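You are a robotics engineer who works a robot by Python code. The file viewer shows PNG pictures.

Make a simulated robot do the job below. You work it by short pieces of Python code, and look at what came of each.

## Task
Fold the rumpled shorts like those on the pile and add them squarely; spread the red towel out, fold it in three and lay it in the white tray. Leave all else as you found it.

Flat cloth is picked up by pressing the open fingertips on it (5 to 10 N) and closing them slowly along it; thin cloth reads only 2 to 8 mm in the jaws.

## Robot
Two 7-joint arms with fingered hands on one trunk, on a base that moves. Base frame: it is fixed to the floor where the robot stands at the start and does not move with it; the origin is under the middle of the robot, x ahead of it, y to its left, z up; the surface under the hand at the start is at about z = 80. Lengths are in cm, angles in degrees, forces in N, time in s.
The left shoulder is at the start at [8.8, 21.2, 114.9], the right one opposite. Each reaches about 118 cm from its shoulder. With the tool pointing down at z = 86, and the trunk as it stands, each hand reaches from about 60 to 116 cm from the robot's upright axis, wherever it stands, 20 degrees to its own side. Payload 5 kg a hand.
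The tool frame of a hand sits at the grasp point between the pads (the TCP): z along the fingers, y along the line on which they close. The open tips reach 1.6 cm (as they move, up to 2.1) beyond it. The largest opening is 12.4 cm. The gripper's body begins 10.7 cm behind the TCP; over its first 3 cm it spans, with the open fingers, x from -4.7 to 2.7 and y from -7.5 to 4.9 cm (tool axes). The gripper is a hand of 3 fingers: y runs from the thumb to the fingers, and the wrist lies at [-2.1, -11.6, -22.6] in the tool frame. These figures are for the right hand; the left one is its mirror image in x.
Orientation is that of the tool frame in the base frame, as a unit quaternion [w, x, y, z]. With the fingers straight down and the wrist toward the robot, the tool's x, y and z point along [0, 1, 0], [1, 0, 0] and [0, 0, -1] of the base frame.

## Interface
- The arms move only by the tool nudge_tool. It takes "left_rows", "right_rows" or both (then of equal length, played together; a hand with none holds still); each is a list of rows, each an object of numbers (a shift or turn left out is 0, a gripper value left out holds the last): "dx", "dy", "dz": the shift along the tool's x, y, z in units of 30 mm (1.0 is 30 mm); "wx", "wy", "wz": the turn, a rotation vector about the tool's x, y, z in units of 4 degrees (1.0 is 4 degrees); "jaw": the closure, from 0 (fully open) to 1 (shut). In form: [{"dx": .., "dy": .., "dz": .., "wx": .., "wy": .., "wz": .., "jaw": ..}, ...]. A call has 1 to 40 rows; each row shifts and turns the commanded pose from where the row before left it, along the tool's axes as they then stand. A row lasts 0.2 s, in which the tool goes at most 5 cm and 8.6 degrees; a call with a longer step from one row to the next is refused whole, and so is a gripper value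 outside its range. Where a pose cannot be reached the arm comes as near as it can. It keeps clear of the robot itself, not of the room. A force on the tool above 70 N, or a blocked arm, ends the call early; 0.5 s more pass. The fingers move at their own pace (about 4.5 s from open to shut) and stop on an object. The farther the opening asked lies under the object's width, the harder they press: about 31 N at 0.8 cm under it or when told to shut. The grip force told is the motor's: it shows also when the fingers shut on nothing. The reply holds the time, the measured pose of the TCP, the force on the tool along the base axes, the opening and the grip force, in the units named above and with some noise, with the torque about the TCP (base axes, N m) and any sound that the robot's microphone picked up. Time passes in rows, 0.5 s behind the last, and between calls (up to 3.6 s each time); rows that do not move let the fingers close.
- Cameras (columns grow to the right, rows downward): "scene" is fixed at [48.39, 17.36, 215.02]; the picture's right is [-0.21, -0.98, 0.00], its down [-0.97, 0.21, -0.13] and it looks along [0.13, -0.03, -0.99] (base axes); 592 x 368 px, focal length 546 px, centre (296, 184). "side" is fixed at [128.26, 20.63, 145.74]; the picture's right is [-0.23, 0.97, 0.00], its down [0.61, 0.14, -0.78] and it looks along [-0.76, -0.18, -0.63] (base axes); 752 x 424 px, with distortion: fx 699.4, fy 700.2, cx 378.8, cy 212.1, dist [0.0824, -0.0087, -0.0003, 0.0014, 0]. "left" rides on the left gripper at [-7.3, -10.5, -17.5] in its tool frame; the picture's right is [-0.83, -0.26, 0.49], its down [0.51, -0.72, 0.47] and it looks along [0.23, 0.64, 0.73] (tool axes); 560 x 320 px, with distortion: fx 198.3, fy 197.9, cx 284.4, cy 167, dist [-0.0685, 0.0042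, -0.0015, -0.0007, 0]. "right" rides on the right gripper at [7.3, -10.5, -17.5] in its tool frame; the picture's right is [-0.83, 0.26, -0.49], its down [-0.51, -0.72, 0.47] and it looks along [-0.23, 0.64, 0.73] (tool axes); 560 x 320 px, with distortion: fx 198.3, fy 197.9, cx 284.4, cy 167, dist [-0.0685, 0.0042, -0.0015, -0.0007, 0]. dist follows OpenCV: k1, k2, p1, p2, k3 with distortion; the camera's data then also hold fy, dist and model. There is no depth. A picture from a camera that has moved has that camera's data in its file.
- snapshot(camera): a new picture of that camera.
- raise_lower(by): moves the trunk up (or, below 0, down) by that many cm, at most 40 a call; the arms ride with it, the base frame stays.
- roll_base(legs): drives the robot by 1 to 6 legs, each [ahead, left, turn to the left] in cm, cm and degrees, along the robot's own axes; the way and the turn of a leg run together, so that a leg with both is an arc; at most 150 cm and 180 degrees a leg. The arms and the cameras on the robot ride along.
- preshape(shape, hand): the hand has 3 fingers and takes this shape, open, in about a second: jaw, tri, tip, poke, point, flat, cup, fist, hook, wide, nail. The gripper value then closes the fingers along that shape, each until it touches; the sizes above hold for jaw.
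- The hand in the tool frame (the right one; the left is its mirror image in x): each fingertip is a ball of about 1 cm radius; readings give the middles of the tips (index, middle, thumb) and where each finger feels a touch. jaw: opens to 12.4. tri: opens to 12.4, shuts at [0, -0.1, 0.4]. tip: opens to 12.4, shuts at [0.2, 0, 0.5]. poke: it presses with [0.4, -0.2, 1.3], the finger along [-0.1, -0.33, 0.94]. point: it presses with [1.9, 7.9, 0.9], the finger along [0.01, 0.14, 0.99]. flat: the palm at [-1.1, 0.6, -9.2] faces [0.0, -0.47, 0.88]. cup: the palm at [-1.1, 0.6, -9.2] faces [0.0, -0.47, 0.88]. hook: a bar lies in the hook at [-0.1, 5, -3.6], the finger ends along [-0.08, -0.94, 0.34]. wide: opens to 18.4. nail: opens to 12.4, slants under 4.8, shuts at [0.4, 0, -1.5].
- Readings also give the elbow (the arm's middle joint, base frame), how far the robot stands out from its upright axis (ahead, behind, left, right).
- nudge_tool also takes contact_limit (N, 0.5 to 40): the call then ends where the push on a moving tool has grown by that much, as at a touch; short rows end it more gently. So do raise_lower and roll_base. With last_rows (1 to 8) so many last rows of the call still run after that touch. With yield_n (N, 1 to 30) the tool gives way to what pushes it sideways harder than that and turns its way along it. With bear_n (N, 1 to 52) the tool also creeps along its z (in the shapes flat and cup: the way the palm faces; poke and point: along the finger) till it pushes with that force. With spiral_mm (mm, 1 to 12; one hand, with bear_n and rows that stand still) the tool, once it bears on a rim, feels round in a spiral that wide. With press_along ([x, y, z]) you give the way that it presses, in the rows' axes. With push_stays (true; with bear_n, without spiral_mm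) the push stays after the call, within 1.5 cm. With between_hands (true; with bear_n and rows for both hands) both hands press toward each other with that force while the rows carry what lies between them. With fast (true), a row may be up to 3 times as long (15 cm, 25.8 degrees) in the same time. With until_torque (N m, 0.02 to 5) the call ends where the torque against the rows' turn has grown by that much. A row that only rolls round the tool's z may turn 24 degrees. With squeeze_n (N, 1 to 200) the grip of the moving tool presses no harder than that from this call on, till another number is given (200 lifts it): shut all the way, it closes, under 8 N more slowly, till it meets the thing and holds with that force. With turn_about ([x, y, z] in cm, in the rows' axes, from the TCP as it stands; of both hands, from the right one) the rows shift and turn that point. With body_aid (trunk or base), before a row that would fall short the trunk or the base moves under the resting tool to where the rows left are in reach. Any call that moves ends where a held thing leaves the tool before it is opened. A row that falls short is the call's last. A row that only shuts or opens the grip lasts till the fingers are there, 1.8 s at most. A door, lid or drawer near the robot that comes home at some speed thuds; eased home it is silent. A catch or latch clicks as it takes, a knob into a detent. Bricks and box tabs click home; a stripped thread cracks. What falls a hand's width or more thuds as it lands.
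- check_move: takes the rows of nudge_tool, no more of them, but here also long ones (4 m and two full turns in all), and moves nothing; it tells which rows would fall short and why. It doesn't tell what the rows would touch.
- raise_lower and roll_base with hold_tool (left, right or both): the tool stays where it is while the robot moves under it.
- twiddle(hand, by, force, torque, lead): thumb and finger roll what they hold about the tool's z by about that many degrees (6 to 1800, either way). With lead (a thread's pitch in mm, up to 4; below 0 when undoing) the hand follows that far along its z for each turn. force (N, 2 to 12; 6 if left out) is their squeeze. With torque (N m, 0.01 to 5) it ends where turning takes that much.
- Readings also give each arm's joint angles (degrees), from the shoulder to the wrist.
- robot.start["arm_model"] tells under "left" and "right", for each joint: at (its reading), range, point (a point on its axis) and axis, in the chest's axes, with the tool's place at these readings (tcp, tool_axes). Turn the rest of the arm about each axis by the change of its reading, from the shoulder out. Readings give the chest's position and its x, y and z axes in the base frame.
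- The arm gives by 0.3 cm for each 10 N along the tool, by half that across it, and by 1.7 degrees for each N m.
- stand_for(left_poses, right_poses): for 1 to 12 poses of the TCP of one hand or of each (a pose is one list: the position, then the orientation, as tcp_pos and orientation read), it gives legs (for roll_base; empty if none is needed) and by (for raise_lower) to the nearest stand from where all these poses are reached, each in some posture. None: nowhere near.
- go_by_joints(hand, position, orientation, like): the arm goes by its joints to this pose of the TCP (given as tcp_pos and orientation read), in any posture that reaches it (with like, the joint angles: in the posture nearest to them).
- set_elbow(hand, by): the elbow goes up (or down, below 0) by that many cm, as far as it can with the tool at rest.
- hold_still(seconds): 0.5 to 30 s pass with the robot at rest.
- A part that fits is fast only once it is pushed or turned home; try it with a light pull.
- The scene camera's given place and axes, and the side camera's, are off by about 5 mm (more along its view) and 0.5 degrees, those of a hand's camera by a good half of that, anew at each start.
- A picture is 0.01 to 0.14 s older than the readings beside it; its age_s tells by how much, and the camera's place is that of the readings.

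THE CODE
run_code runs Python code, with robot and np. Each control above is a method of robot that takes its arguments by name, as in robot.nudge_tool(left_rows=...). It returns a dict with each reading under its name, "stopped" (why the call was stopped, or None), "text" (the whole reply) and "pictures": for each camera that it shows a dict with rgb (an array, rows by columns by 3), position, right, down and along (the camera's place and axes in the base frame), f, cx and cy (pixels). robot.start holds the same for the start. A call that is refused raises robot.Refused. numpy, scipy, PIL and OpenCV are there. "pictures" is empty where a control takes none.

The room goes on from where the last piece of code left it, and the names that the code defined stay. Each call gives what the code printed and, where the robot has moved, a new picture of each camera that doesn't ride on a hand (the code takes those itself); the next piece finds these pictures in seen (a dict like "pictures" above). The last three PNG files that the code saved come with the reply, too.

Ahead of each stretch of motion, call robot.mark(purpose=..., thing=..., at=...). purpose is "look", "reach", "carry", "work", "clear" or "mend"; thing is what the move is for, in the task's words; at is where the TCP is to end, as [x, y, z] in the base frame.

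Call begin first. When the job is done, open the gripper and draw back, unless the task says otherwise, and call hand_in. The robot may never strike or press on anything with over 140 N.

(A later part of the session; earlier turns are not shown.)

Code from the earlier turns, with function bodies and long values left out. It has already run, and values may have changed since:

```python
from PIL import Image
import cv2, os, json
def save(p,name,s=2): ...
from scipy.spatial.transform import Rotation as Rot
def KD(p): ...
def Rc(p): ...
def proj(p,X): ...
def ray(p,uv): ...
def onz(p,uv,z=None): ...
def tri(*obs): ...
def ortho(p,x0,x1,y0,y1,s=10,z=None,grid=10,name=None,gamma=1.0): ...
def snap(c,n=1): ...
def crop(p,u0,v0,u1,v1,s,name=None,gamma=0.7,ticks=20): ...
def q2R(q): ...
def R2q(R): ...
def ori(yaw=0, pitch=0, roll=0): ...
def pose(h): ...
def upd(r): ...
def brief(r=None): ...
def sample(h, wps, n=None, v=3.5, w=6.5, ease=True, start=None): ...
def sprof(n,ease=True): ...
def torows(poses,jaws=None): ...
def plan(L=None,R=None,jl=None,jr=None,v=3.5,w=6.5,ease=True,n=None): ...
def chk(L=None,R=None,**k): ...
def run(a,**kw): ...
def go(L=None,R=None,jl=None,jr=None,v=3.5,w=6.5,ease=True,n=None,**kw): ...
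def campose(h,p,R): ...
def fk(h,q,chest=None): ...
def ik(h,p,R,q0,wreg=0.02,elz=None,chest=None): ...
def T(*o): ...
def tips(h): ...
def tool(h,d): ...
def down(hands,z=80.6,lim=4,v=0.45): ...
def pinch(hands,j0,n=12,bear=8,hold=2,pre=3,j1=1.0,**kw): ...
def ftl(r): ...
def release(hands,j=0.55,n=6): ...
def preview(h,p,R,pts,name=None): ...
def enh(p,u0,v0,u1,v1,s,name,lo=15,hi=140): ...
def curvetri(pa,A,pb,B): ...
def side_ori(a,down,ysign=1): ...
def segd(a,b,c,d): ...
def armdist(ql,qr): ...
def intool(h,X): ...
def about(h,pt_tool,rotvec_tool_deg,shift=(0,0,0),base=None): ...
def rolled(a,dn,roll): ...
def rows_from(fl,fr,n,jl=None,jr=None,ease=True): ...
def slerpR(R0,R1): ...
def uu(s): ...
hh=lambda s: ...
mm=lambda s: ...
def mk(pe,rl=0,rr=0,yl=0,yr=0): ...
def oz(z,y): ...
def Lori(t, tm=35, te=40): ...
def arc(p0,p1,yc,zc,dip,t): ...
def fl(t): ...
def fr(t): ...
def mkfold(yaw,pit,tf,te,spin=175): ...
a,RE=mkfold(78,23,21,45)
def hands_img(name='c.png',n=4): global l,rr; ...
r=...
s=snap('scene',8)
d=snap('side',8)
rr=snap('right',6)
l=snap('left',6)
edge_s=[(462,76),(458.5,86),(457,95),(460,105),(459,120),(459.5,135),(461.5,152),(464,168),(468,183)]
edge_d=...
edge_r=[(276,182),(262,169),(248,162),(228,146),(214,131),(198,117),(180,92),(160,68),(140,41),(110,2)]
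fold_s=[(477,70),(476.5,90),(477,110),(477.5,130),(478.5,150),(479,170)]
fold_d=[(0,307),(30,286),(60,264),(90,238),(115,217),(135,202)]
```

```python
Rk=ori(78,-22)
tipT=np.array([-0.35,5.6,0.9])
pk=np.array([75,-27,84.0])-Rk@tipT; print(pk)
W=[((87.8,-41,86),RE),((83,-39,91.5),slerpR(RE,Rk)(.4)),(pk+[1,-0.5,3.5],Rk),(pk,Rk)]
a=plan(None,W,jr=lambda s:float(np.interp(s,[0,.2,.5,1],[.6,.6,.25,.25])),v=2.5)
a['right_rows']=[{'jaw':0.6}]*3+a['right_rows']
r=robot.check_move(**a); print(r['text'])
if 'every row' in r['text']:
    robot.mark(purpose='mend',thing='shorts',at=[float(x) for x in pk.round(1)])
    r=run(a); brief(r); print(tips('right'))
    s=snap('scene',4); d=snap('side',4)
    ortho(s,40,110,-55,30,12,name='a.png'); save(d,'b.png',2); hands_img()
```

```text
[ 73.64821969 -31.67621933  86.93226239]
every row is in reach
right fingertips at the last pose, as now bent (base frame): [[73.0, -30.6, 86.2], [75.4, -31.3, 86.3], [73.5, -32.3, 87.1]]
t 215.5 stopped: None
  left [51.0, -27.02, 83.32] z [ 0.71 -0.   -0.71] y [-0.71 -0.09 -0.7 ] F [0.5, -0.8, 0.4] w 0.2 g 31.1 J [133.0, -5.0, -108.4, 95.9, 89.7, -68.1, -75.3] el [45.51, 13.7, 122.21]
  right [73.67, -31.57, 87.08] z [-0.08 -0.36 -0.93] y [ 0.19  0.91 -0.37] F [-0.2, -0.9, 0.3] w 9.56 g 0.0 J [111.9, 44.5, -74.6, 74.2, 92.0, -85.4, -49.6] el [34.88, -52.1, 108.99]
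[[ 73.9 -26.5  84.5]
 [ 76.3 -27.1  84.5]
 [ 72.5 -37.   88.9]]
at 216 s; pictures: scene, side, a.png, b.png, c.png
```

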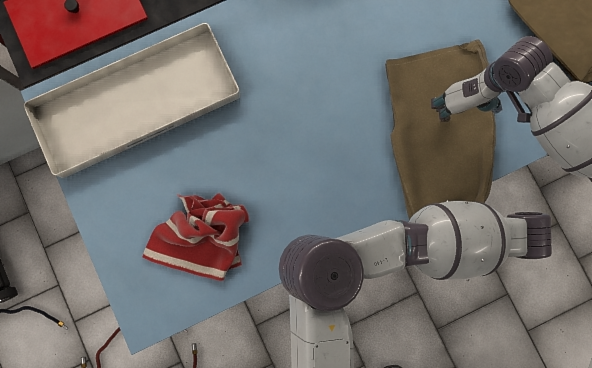

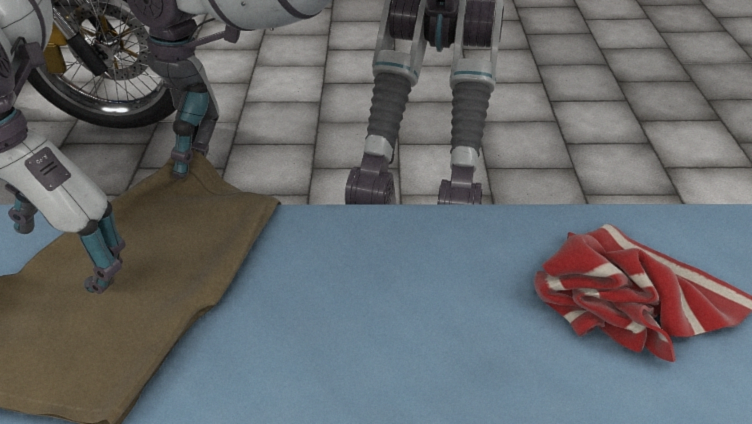

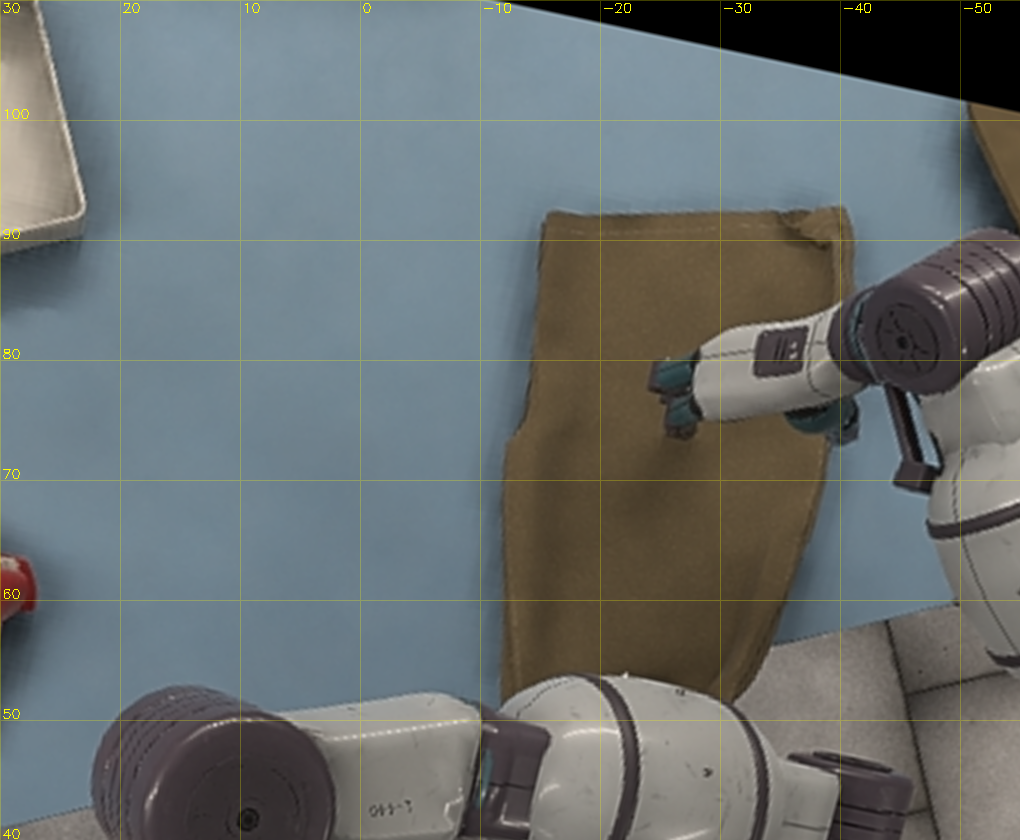

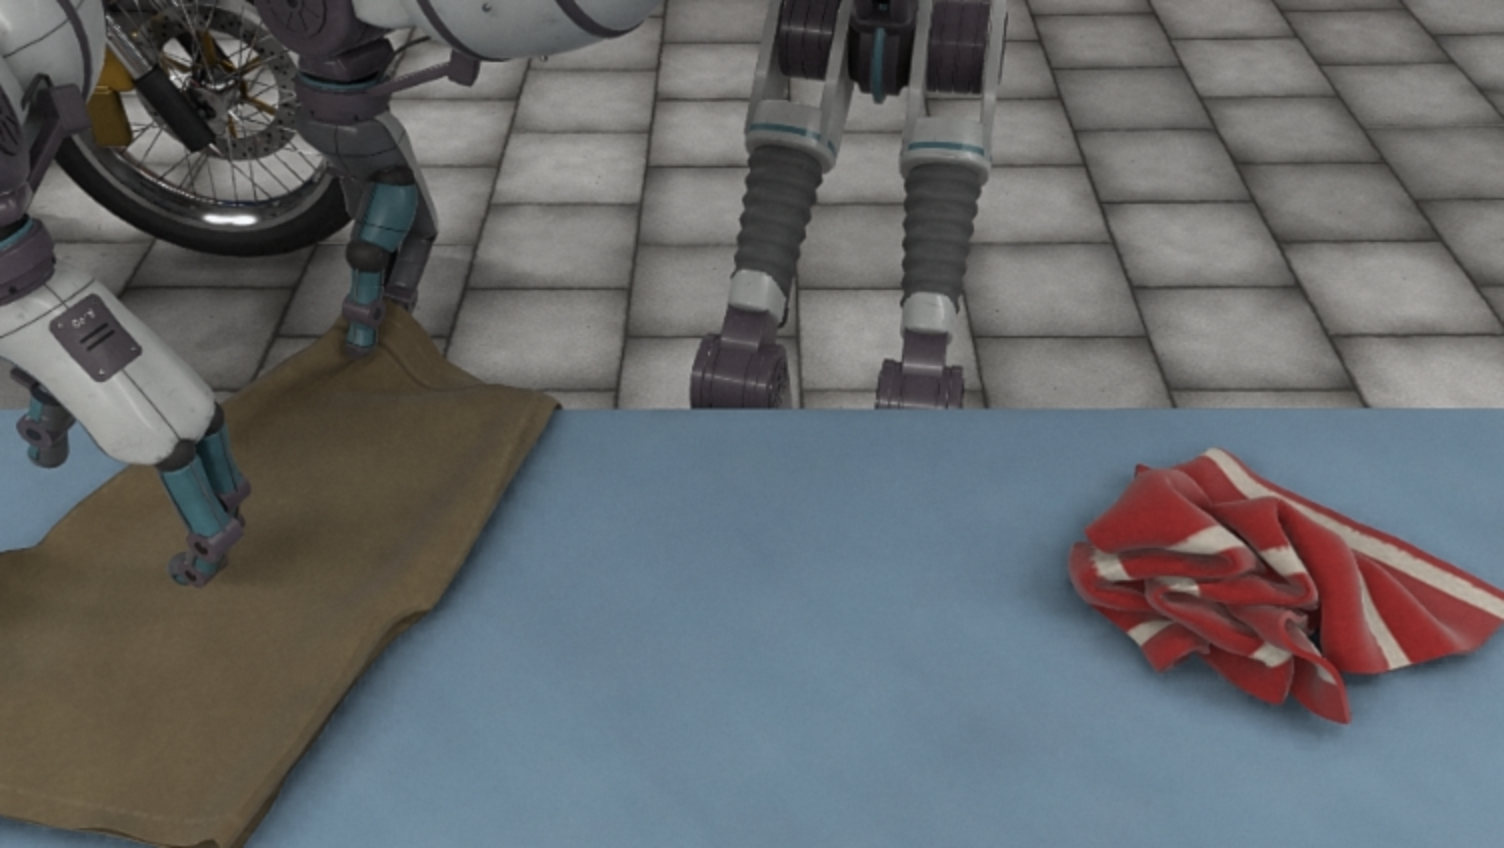

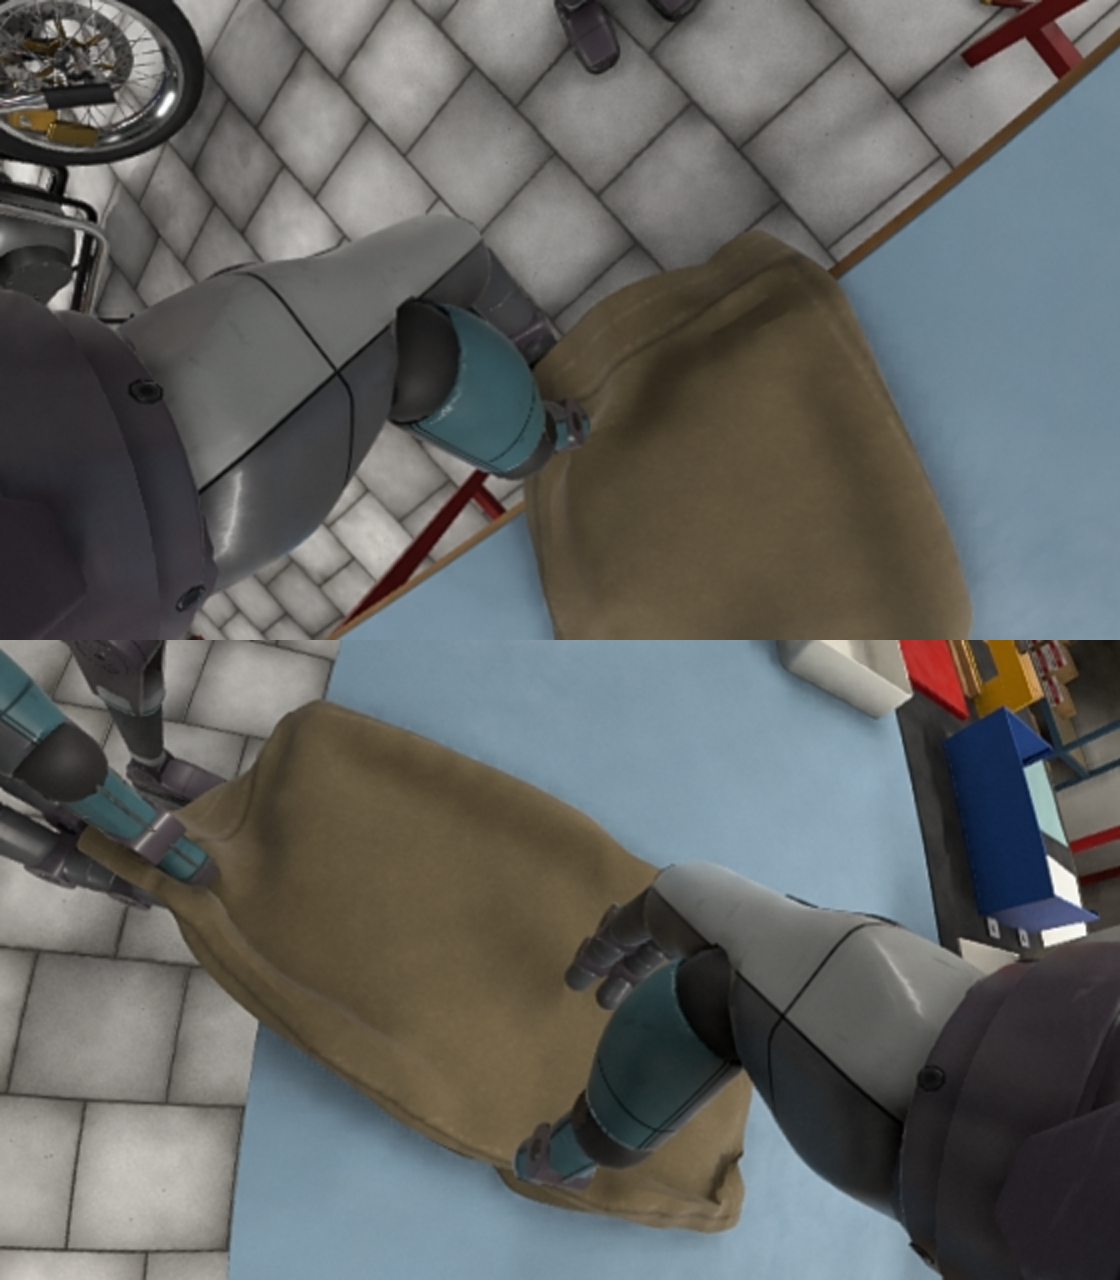

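```python
s1=s; 
def og(h,pitch,inp=15,yaw=0):
    return ori(yaw,pitch)@Rot.from_euler('y',inp if h=='right' else -inp,degrees=True).as_matrix()
print(og('left',55)[:,2],og('right',55)[:,2])
for pit in (40,55,70):
  for x in (43,50):
    print(pit,x,ik('left',np.array([x,-13,82.]),og('left',pit),[104,43,-100,140,0,-96,98]),ik('right',np.array([x,-27,81.]),og('right',pit),[104,43,-100,140,0,-96,98]))
    print('      ',ik('left',np.array([x,-13,82.]),og('left',pit),[40,30,-30,135,30,-60,20]),ik('right',np.array([x,-27,81.]),og('right',pit),[40,30,-30,135,30,-60,20]))
```

```text
[ 0.79124012 -0.25881905 -0.55403229] [ 0.79124012  0.25881905 -0.55403229]
40 43 (array([  95.,   21., -108.,  135.,  -25., -106.,  105.]), 0.0, 0.0, array([39., 35., 93.])) (array([  94.,   88., -110.,  143.,  -49.,  -52.,  126.]), 0.01, 0.1, array([  2., -69., 112.]))
       (array([ 19.,  -1., -44., 135., -42., -52.,  36.]), 0.01, 0.1, array([-10.,  18.,  68.])) (array([  0.,  26.,  14., 143.,  29., -32.,  15.]), 0.01, 0.0, array([-21., -43.,  77.]))
40 50 (array([  98.,   24., -104.,  129.,  -21.,  -96.,  106.]), 0.0, 0.0, array([39., 37., 95.])) (array([  97.,   83., -106.,  137.,  -41.,  -49.,  124.]), 0.01, 0.1, array([  7., -68., 110.]))
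       (array([ 28.,  -2., -39., 129., -35., -53.,  35.]), 0.01, 0.1, array([-3., 17., 67.])) (array([ 12.,  29.,   9., 137.,  26., -36.,  18.]), 0.01, 0.0, array([-13., -45.,  75.]))
55 43 (array([  95.,   19., -116.,  131.,  -44., -108.,  104.]), 0.0, 0.0, array([39., 34., 92.])) (array([  92.,   84., -117.,  138.,  -72.,  -66.,  135.]), 0.01, 0.1, array([  5., -68., 109.]))
       (array([ -1., -19., -31., 131., -18., -12.,  -6.]), 0.01, 0.1, array([-24.,   4.,  76.])) (array([ -4.,  26.,  11., 138.,  24.,  -7.,  12.]), 0.01, 0.0, array([-24., -43.,  79.]))
55 50 (array([  97.,   22., -112.,  126.,  -39., -100.,  108.]), 0.0, 0.0, array([39., 36., 94.])) (array([  96.,   79., -114.,  133.,  -65.,  -62.,  136.]), 0.01, 0.1, array([  9., -68., 108.]))
       (array([ 10., -19., -27., 126., -20., -17.,   1.]), 0.01, 0.1, array([-16.,   4.,  73.])) (array([  7.,  27.,   8., 133.,  23., -12.,  13.]), 0.01, 0.0, array([-17., -43.,  75.]))
70 43 (array([  94.,   17., -122.,  124.,  -61., -111.,  103.]), 0.0, 0.0, array([39., 33., 91.])) (array([  94.,   77., -126.,  131.,  -86.,  -82.,  139.]), 0.01, 0.1, array([ 10., -67., 106.]))
       (array([ 42.,  23., -70., 124., -85., -60.,  88.]), 0.01, 0.1, array([ 7., 37., 70.])) (array([ -5.,  25.,   7., 131.,  19.,  15.,  11.]), 0.01, 0.0, array([-25., -42.,  79.]))
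70 50 (array([  98.,   19., -119.,  119.,  -55., -104.,  109.]), 0.0, 0.0, array([40., 34., 94.])) (array([  98.,   73., -123.,  126.,  -80.,  -78.,  141.]), 0.01, 0.1, array([ 13., -66., 106.]))
       (array([ 45.,  21., -65., 119., -80., -55.,  90.]), 0.01, 0.1, array([10., 35., 71.])) (array([  6.,  26.,   4., 126.,  20.,  10.,  11.]), 0.01, 0.0, array([-18., -42.,  75.]))
at 216 s; pictures: none, as the robot has not moved
```

```python
pL,RL0=pose('left'); pR,RR0=pose('right')
def sp(t,tilt): return ori(0,tilt)@Rot.from_euler('z',t,degrees=True).as_matrix()
Lw=[((45,-26.5,84),sp(165,45)),((42.5,-20,87),sp(90,45)),((42,-12,84),og('left',45))]
Rw=[((70,-38,93),slerpR(RR0,og('right',45))(.2)),((55,-43,93),slerpR(RR0,og('right',45))(.65)),((44,-37,86),og('right',45)),((42,-30,82.5),og('right',45))]
a=plan(Lw,Rw,jl=0.4,jr=0.4,v=3,w=7.5)
a['left_rows']=[{'jaw':0.4}]*3+a['left_rows']; a['right_rows']=[{'jaw':0.3}]*3+a['right_rows']
print(len(a['left_rows'])); r=robot.check_move(**a); print(r['text'])
```

```text
29
every row is in reach
left fingertips at the last pose, as now bent (base frame): [[43.3, -12.5, 84.6], [43.3, -10.7, 84.1], [41.8, -12.0, 83.6]]
right fingertips at the last pose, as now bent (base frame): [[46.2, -29.0, 86.2], [46.6, -31.4, 85.7], [38.3, -29.9, 78.1]]
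at 216 s; pictures: scene, side
```

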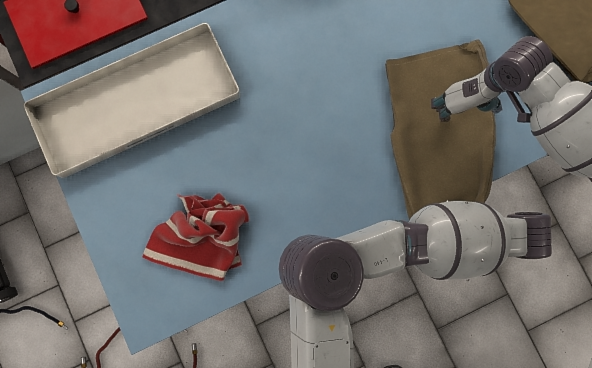

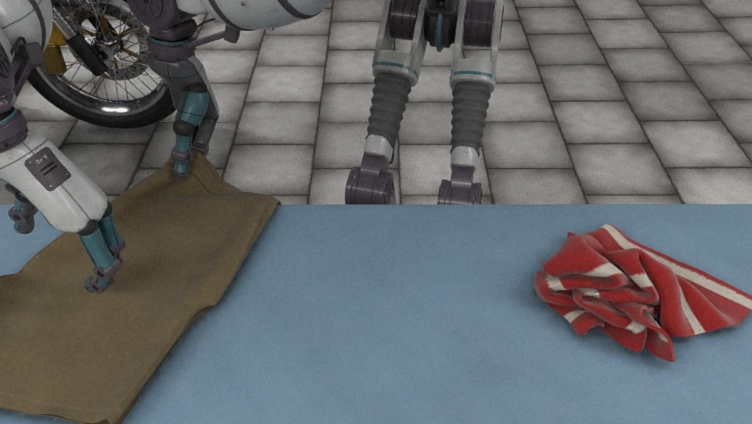

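```python
robot.mark(purpose='reach',thing='shorts',at=[42,-21,83])
r=run(a); brief(r)
s=snap('scene',6); d=snap('side',4)
ortho(s,35,105,-55,10,14,name='a.png'); save(d,'b.png',2); hands_img(n=6)
```

```text
t 224.0 stopped: None
  left [42.09, -12.02, 83.96] z [ 0.68 -0.26 -0.68] y [ 0.71 -0.    0.71] F [0.2, -0.2, 0.8] w 7.36 g 0.1 J [59.4, 23.6, -78.4, 137.1, -45.8, -85.5, 74.5] el [19.49, 37.2, 74.92]
  right [42.01, -29.98, 82.39] z [ 0.68  0.25 -0.68] y [ 0.71 -0.    0.71] F [-0.2, 0.7, -0.6] w 7.52 g 0.0 J [130.3, 95.2, -147.5, 142.4, -59.3, -49.1, 130.9] el [-3.22, -69.0, 111.7]
at 224 s; pictures: scene, side, a.png, b.png, c.png
```

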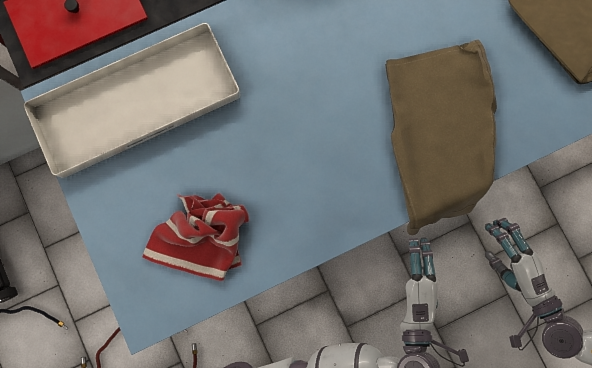

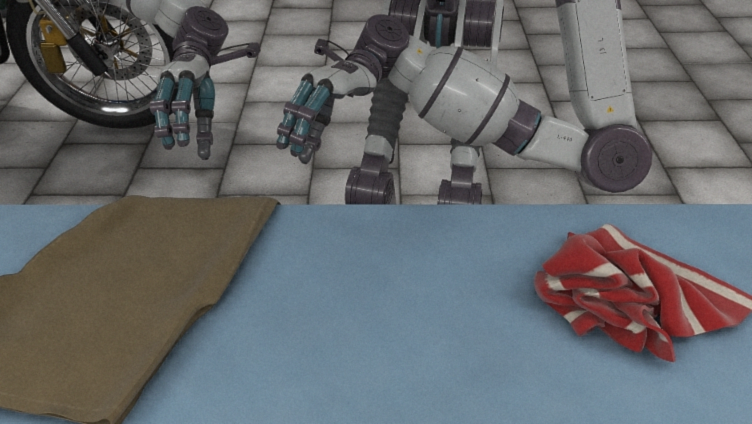

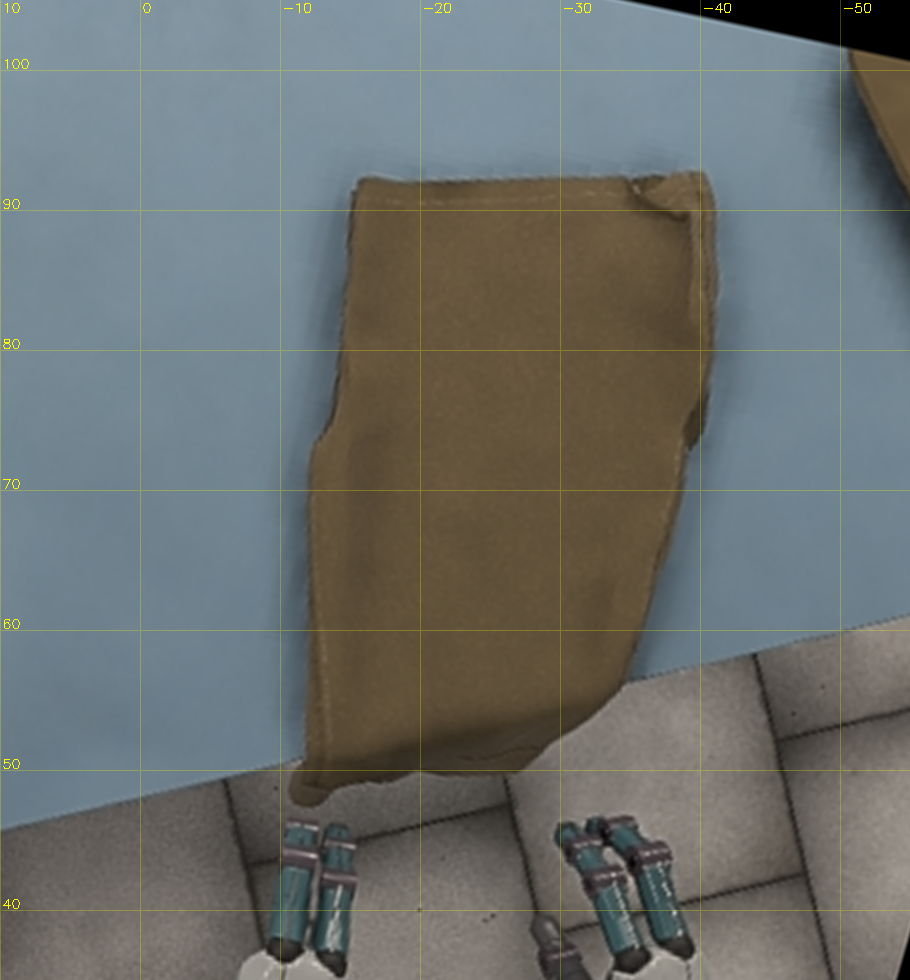

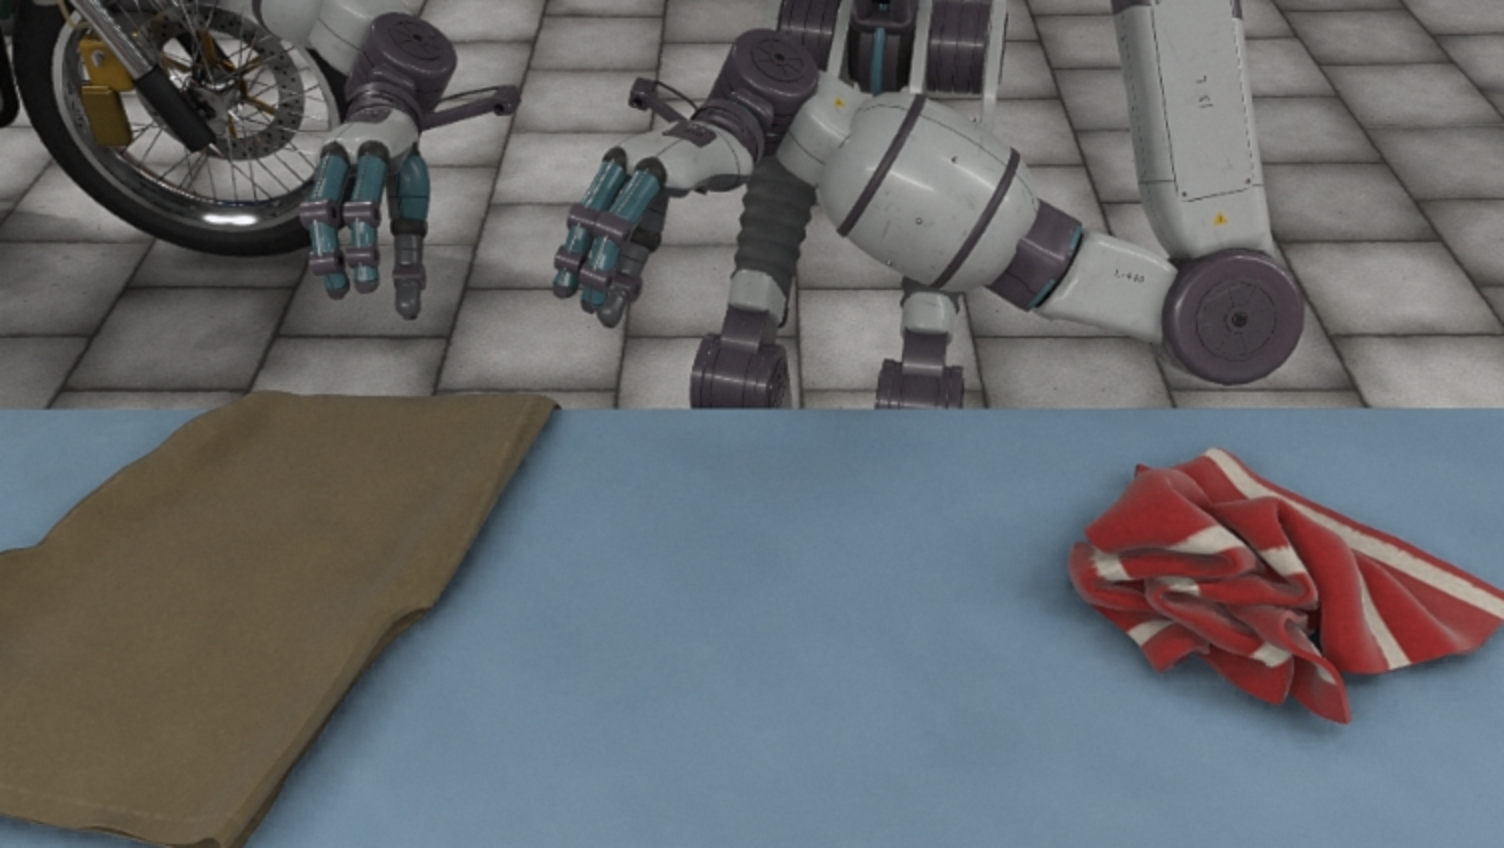

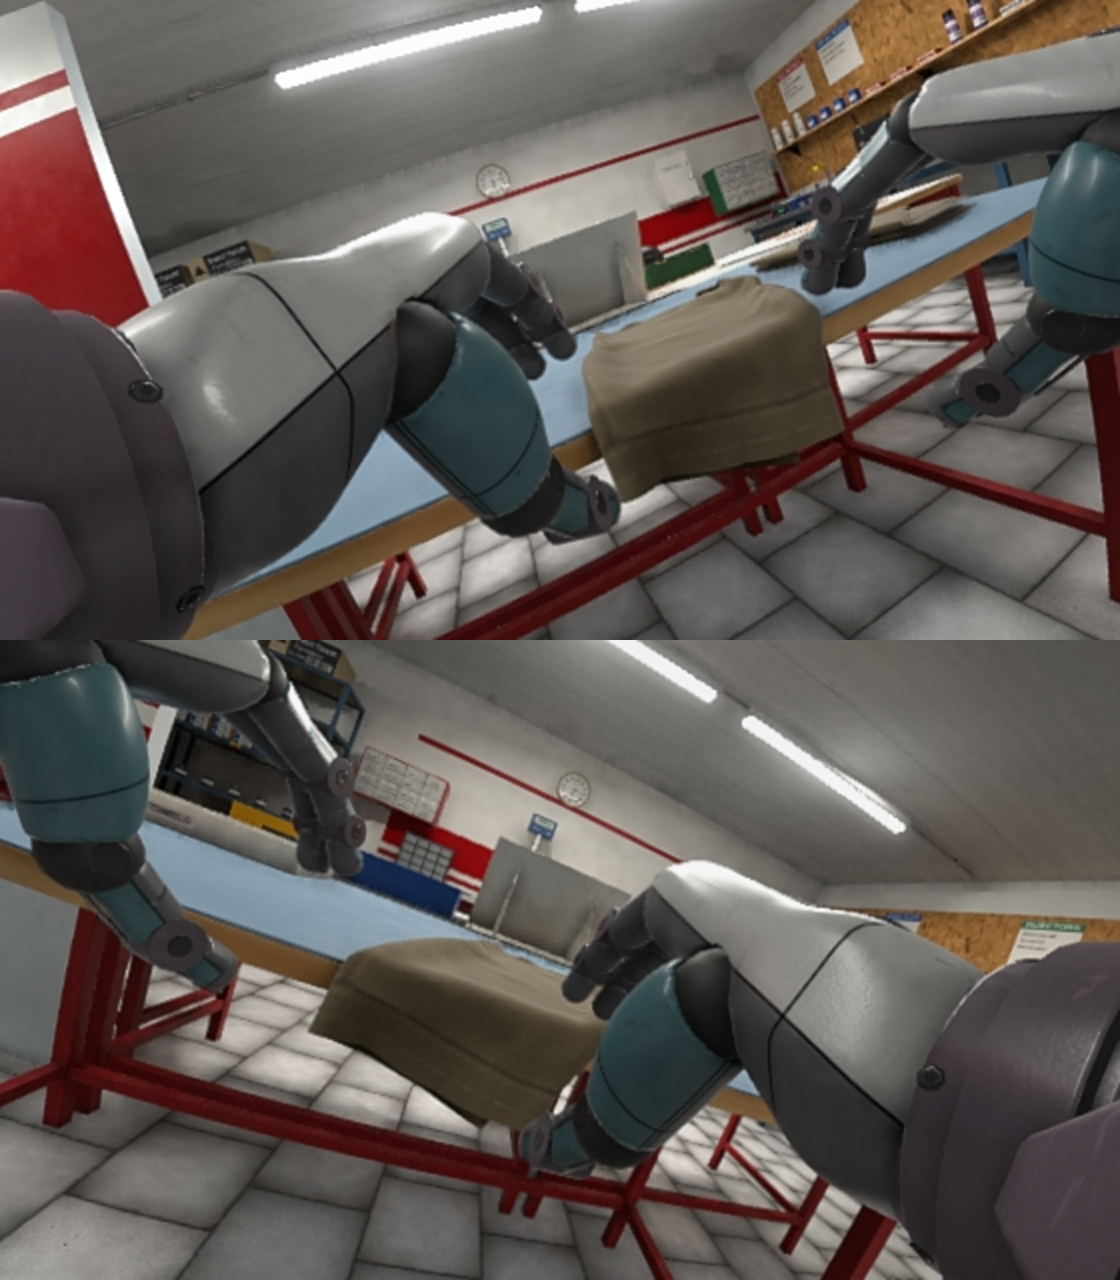

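```python
enh(l,280,125,440,265,7,'a.png',10,150); enh(rr,140,135,320,260,7,'b.png',10,150)
```

```text
at 224 s; pictures: a.png, b.png
```

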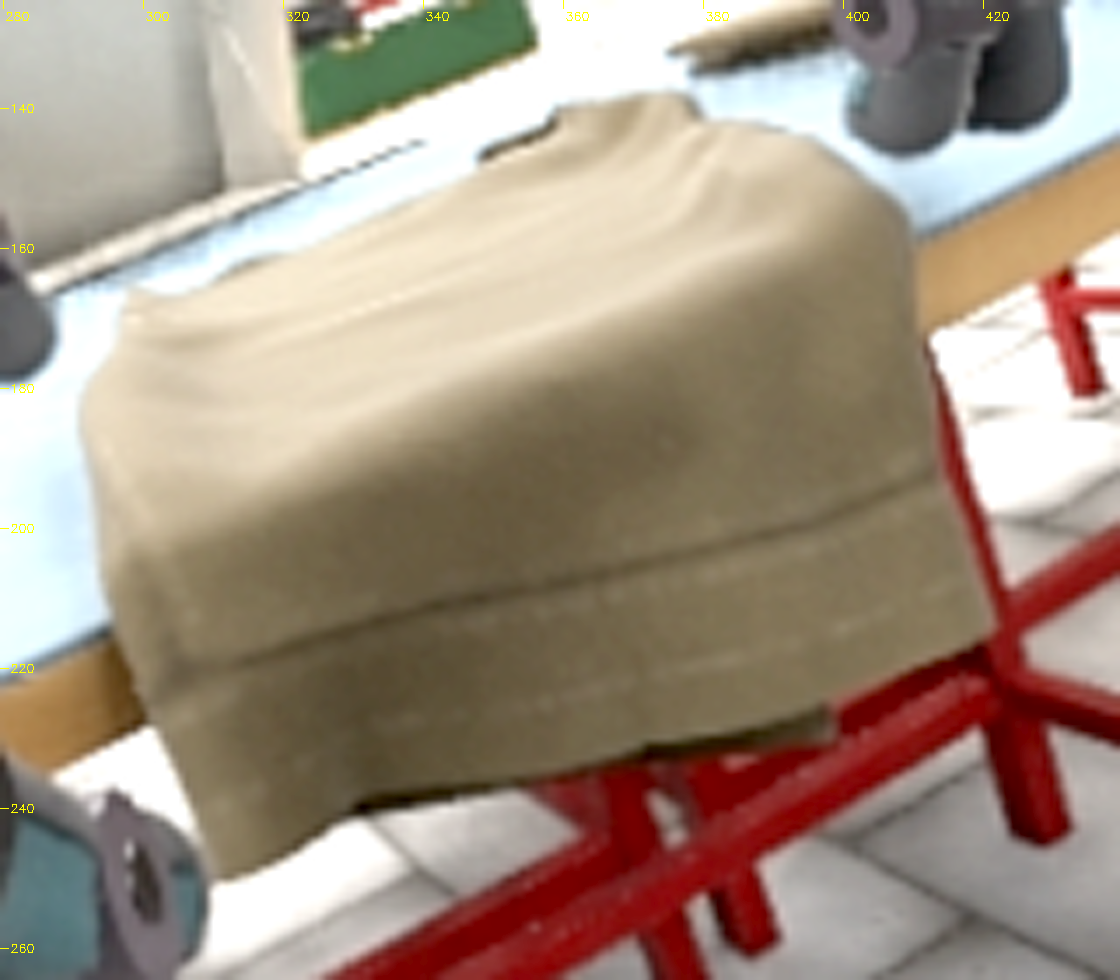

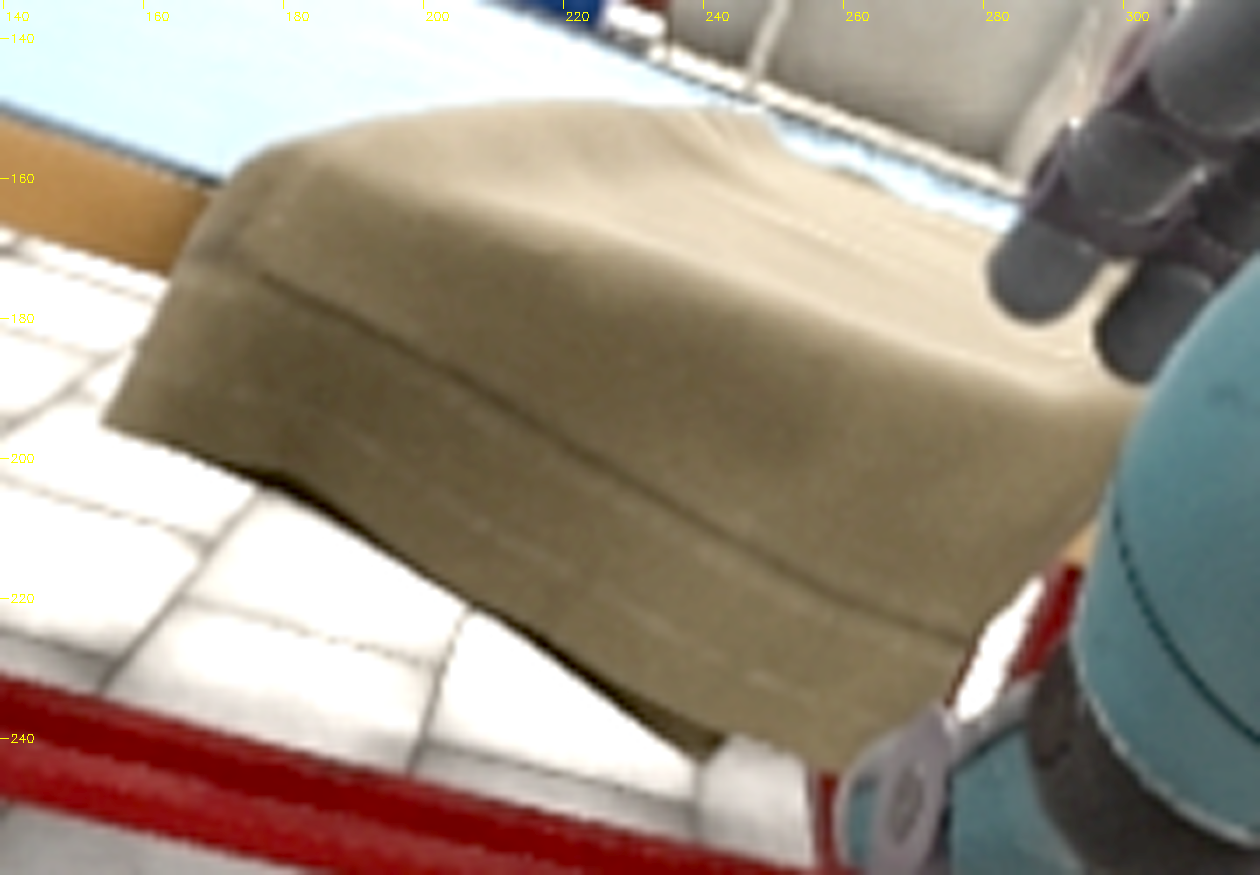

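```python
print('centre corner',T((l,(310,250)),(rr,(154,195))))
print('seam right end',T((l,(413,192)),(rr,(278,226))))
print('seam left',T((l,(304,220)),(rr,(173,171.5))))
print('lower corner',T((l,(398,230)),(rr,(240,243))))
print('dark start',T((l,(329,240)),(rr,(178,203))))
curvetri(l,[(345,238),(360,235),(375,231),(390,227),(400,224)],rr,[(170,200),(190,208),(210,221),(230,234),(243,239.5),(256,244),(270,250)])
for uv in [(280,222),(294,214),(411,159),(438,146)]: print(uv,onz(l,uv,80.2).round(1))
for uv in [(140,149),(170,161)]: print(uv,onz(rr,uv,80.2).round(1))
# underside edge, assuming it is below the top edge
for uv in [(288,236),(412,172)]:
    o,dv=ray(l,uv) if isinstance(ray(l,uv),tuple) else (np.array(l['position']),ray(l,uv))
    n=np.array([np.cos(np.radians(13.3)),np.sin(np.radians(13.3)),0]); p0=np.array([55.2,-30,80]); t=((p0-o)@n)/(dv@n); print('under',(o+t*dv).round(1))
o=np.array(l['position']); 
for x in (49,50,51,52):
    dv=ray(l,(421,215)); dv=dv[1] if isinstance(dv,tuple) else dv; print('outer corner',(o+dv*(x-o[0])/dv[0]).round(1))
```

```text
centre corner (array([ 48. , -12.6,  75.1]), array([0.19, 0.19]))
seam right end (array([ 51.1, -30.9,  76.2]), array([0.36, 0.36]))
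seam left (array([ 49.8, -13.4,  78.9]), array([0.12, 0.12]))
lower corner (array([ 50.2, -26.4,  71.7]), array([0.36, 0.36]))
dark start (array([ 49.3, -15.7,  74.7]), array([0.17, 0.17]))
(345, 238) [ 43.  -17.3  77.7] 0.19
(360, 235) [ 40.3 -18.5  79. ] 0.22
(375, 231) [ 38.2 -19.5  80. ] 0.2
(390, 227) [ 36.5 -20.3  80.8] 0.19
(400, 224) [ 35.5 -20.7  81.3] 0.17
(280, 222) [ 48.6 -10.1  80.2]
(294, 214) [ 49.7 -12.3  80.2]
(411, 159) [ 53.4 -33.6  80.2]
(438, 146) [ 54.3 -39.5  80.2]
(140, 149) [50.  -7.4 80.2]
(170, 161) [ 50.1 -12.3  80.2]
under [ 50.5 -10.1  77. ]
under [ 56.3 -34.8  77. ]
outer corner [ 49.  -29.9  72.9]
outer corner [ 50.  -30.5  72.2]
outer corner [ 51.  -31.1  71.6]
outer corner [ 52.  -31.6  71. ]
at 224 s; pictures: none, as the robot has not moved
```

```python
def thumb_off(j): return np.array([0,-(1.1+6.1*(1-j)),0.45])
PIT=98; INP=18
RLs=og('left',PIT,INP); RRs=og('right',PIT,INP)
def tcp_for(th,R,j): return np.array(th,float)-R@thumb_off(j)
LA=tcp_for((51.4,-15.7,72.2),RLs,.15); RA=tcp_for((53,-24.7,69.6),RRs,.15)
print(LA,RA)
Lw=[(LA+[-7.5,2.2,-0.3],RLs),(LA,RLs)]; Rw=[(RA+[-8.5,-2.5,-0.3],RRs),(RA,RRs)]
a=plan(Lw,Rw,jl=.15,jr=.15,v=2.2,w=7); print(len(a['left_rows']))
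r=robot.check_move(**a); print(r['text'])
print(onz(d,(370,200),8),onz(d,(460,203),8))
```

```text
[ 50.10148666 -15.56094235  78.36427214] [ 51.70148666 -24.83905765  75.76427214]
14
every row is in reach
left fingertips at the last pose, as now bent (base frame): [[49.7, -16.5, 83.1], [50.4, -14.2, 83.1], [51.1, -15.7, 73.7]]
right fingertips at the last pose, as now bent (base frame): [[51.3, -23.9, 80.4], [52.0, -26.2, 80.6], [52.8, -24.7, 71.1]]
[-42.4698154  -21.93115958   8.        ] [-47.42230602   6.24555088   8.        ]
at 224 s; pictures: scene, side
```

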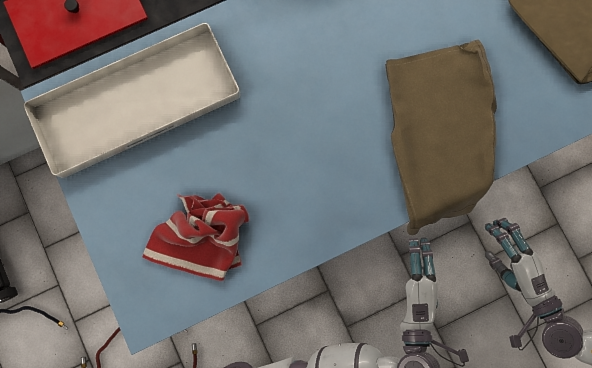

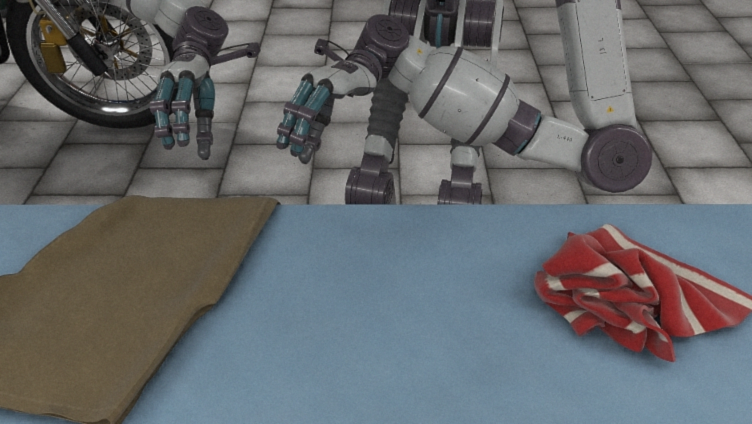

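```python
robot.mark(purpose='reach',thing='shorts',at=[51,-20,77])
r=run(a); brief(r); print(tips('left'),tips('right'))
hands_img('c.png',6)
Image.fromarray(np.vstack([enh(l,220,130,420,300,4,None,10,150),enh(rr,150,130,350,300,4,None,10,150)])).save('a.png')
```

```text
t 227.3 stopped: None
  left [50.15, -15.62, 78.42] z [ 0.94 -0.31  0.13] y [-0.14 -0.    0.99] F [0.2, -0.3, 1.7] w 10.58 g 0.1 J [66.0, 21.3, -90.7, 96.8, -106.5, -80.1, 115.1] el [23.69, 35.21, 76.52]
  right [51.73, -24.79, 75.76] z [0.94 0.32 0.14] y [-0.14 -0.01  0.99] F [-0.3, 0.6, -1.3] w 10.76 g 0.1 J [80.4, 57.3, -110.2, 99.7, -103.6, -99.4, 146.2] el [19.08, -59.49, 94.68]
[[ 49.5 -16.5  84.6]
 [ 50.2 -14.3  84.6]
 [ 51.3 -15.7  72.1]] [[ 51.  -23.9  81.8]
 [ 51.8 -26.2  82.2]
 [ 53.  -24.6  69.5]]
at 227 s; pictures: scene, side, c.png, a.png
```

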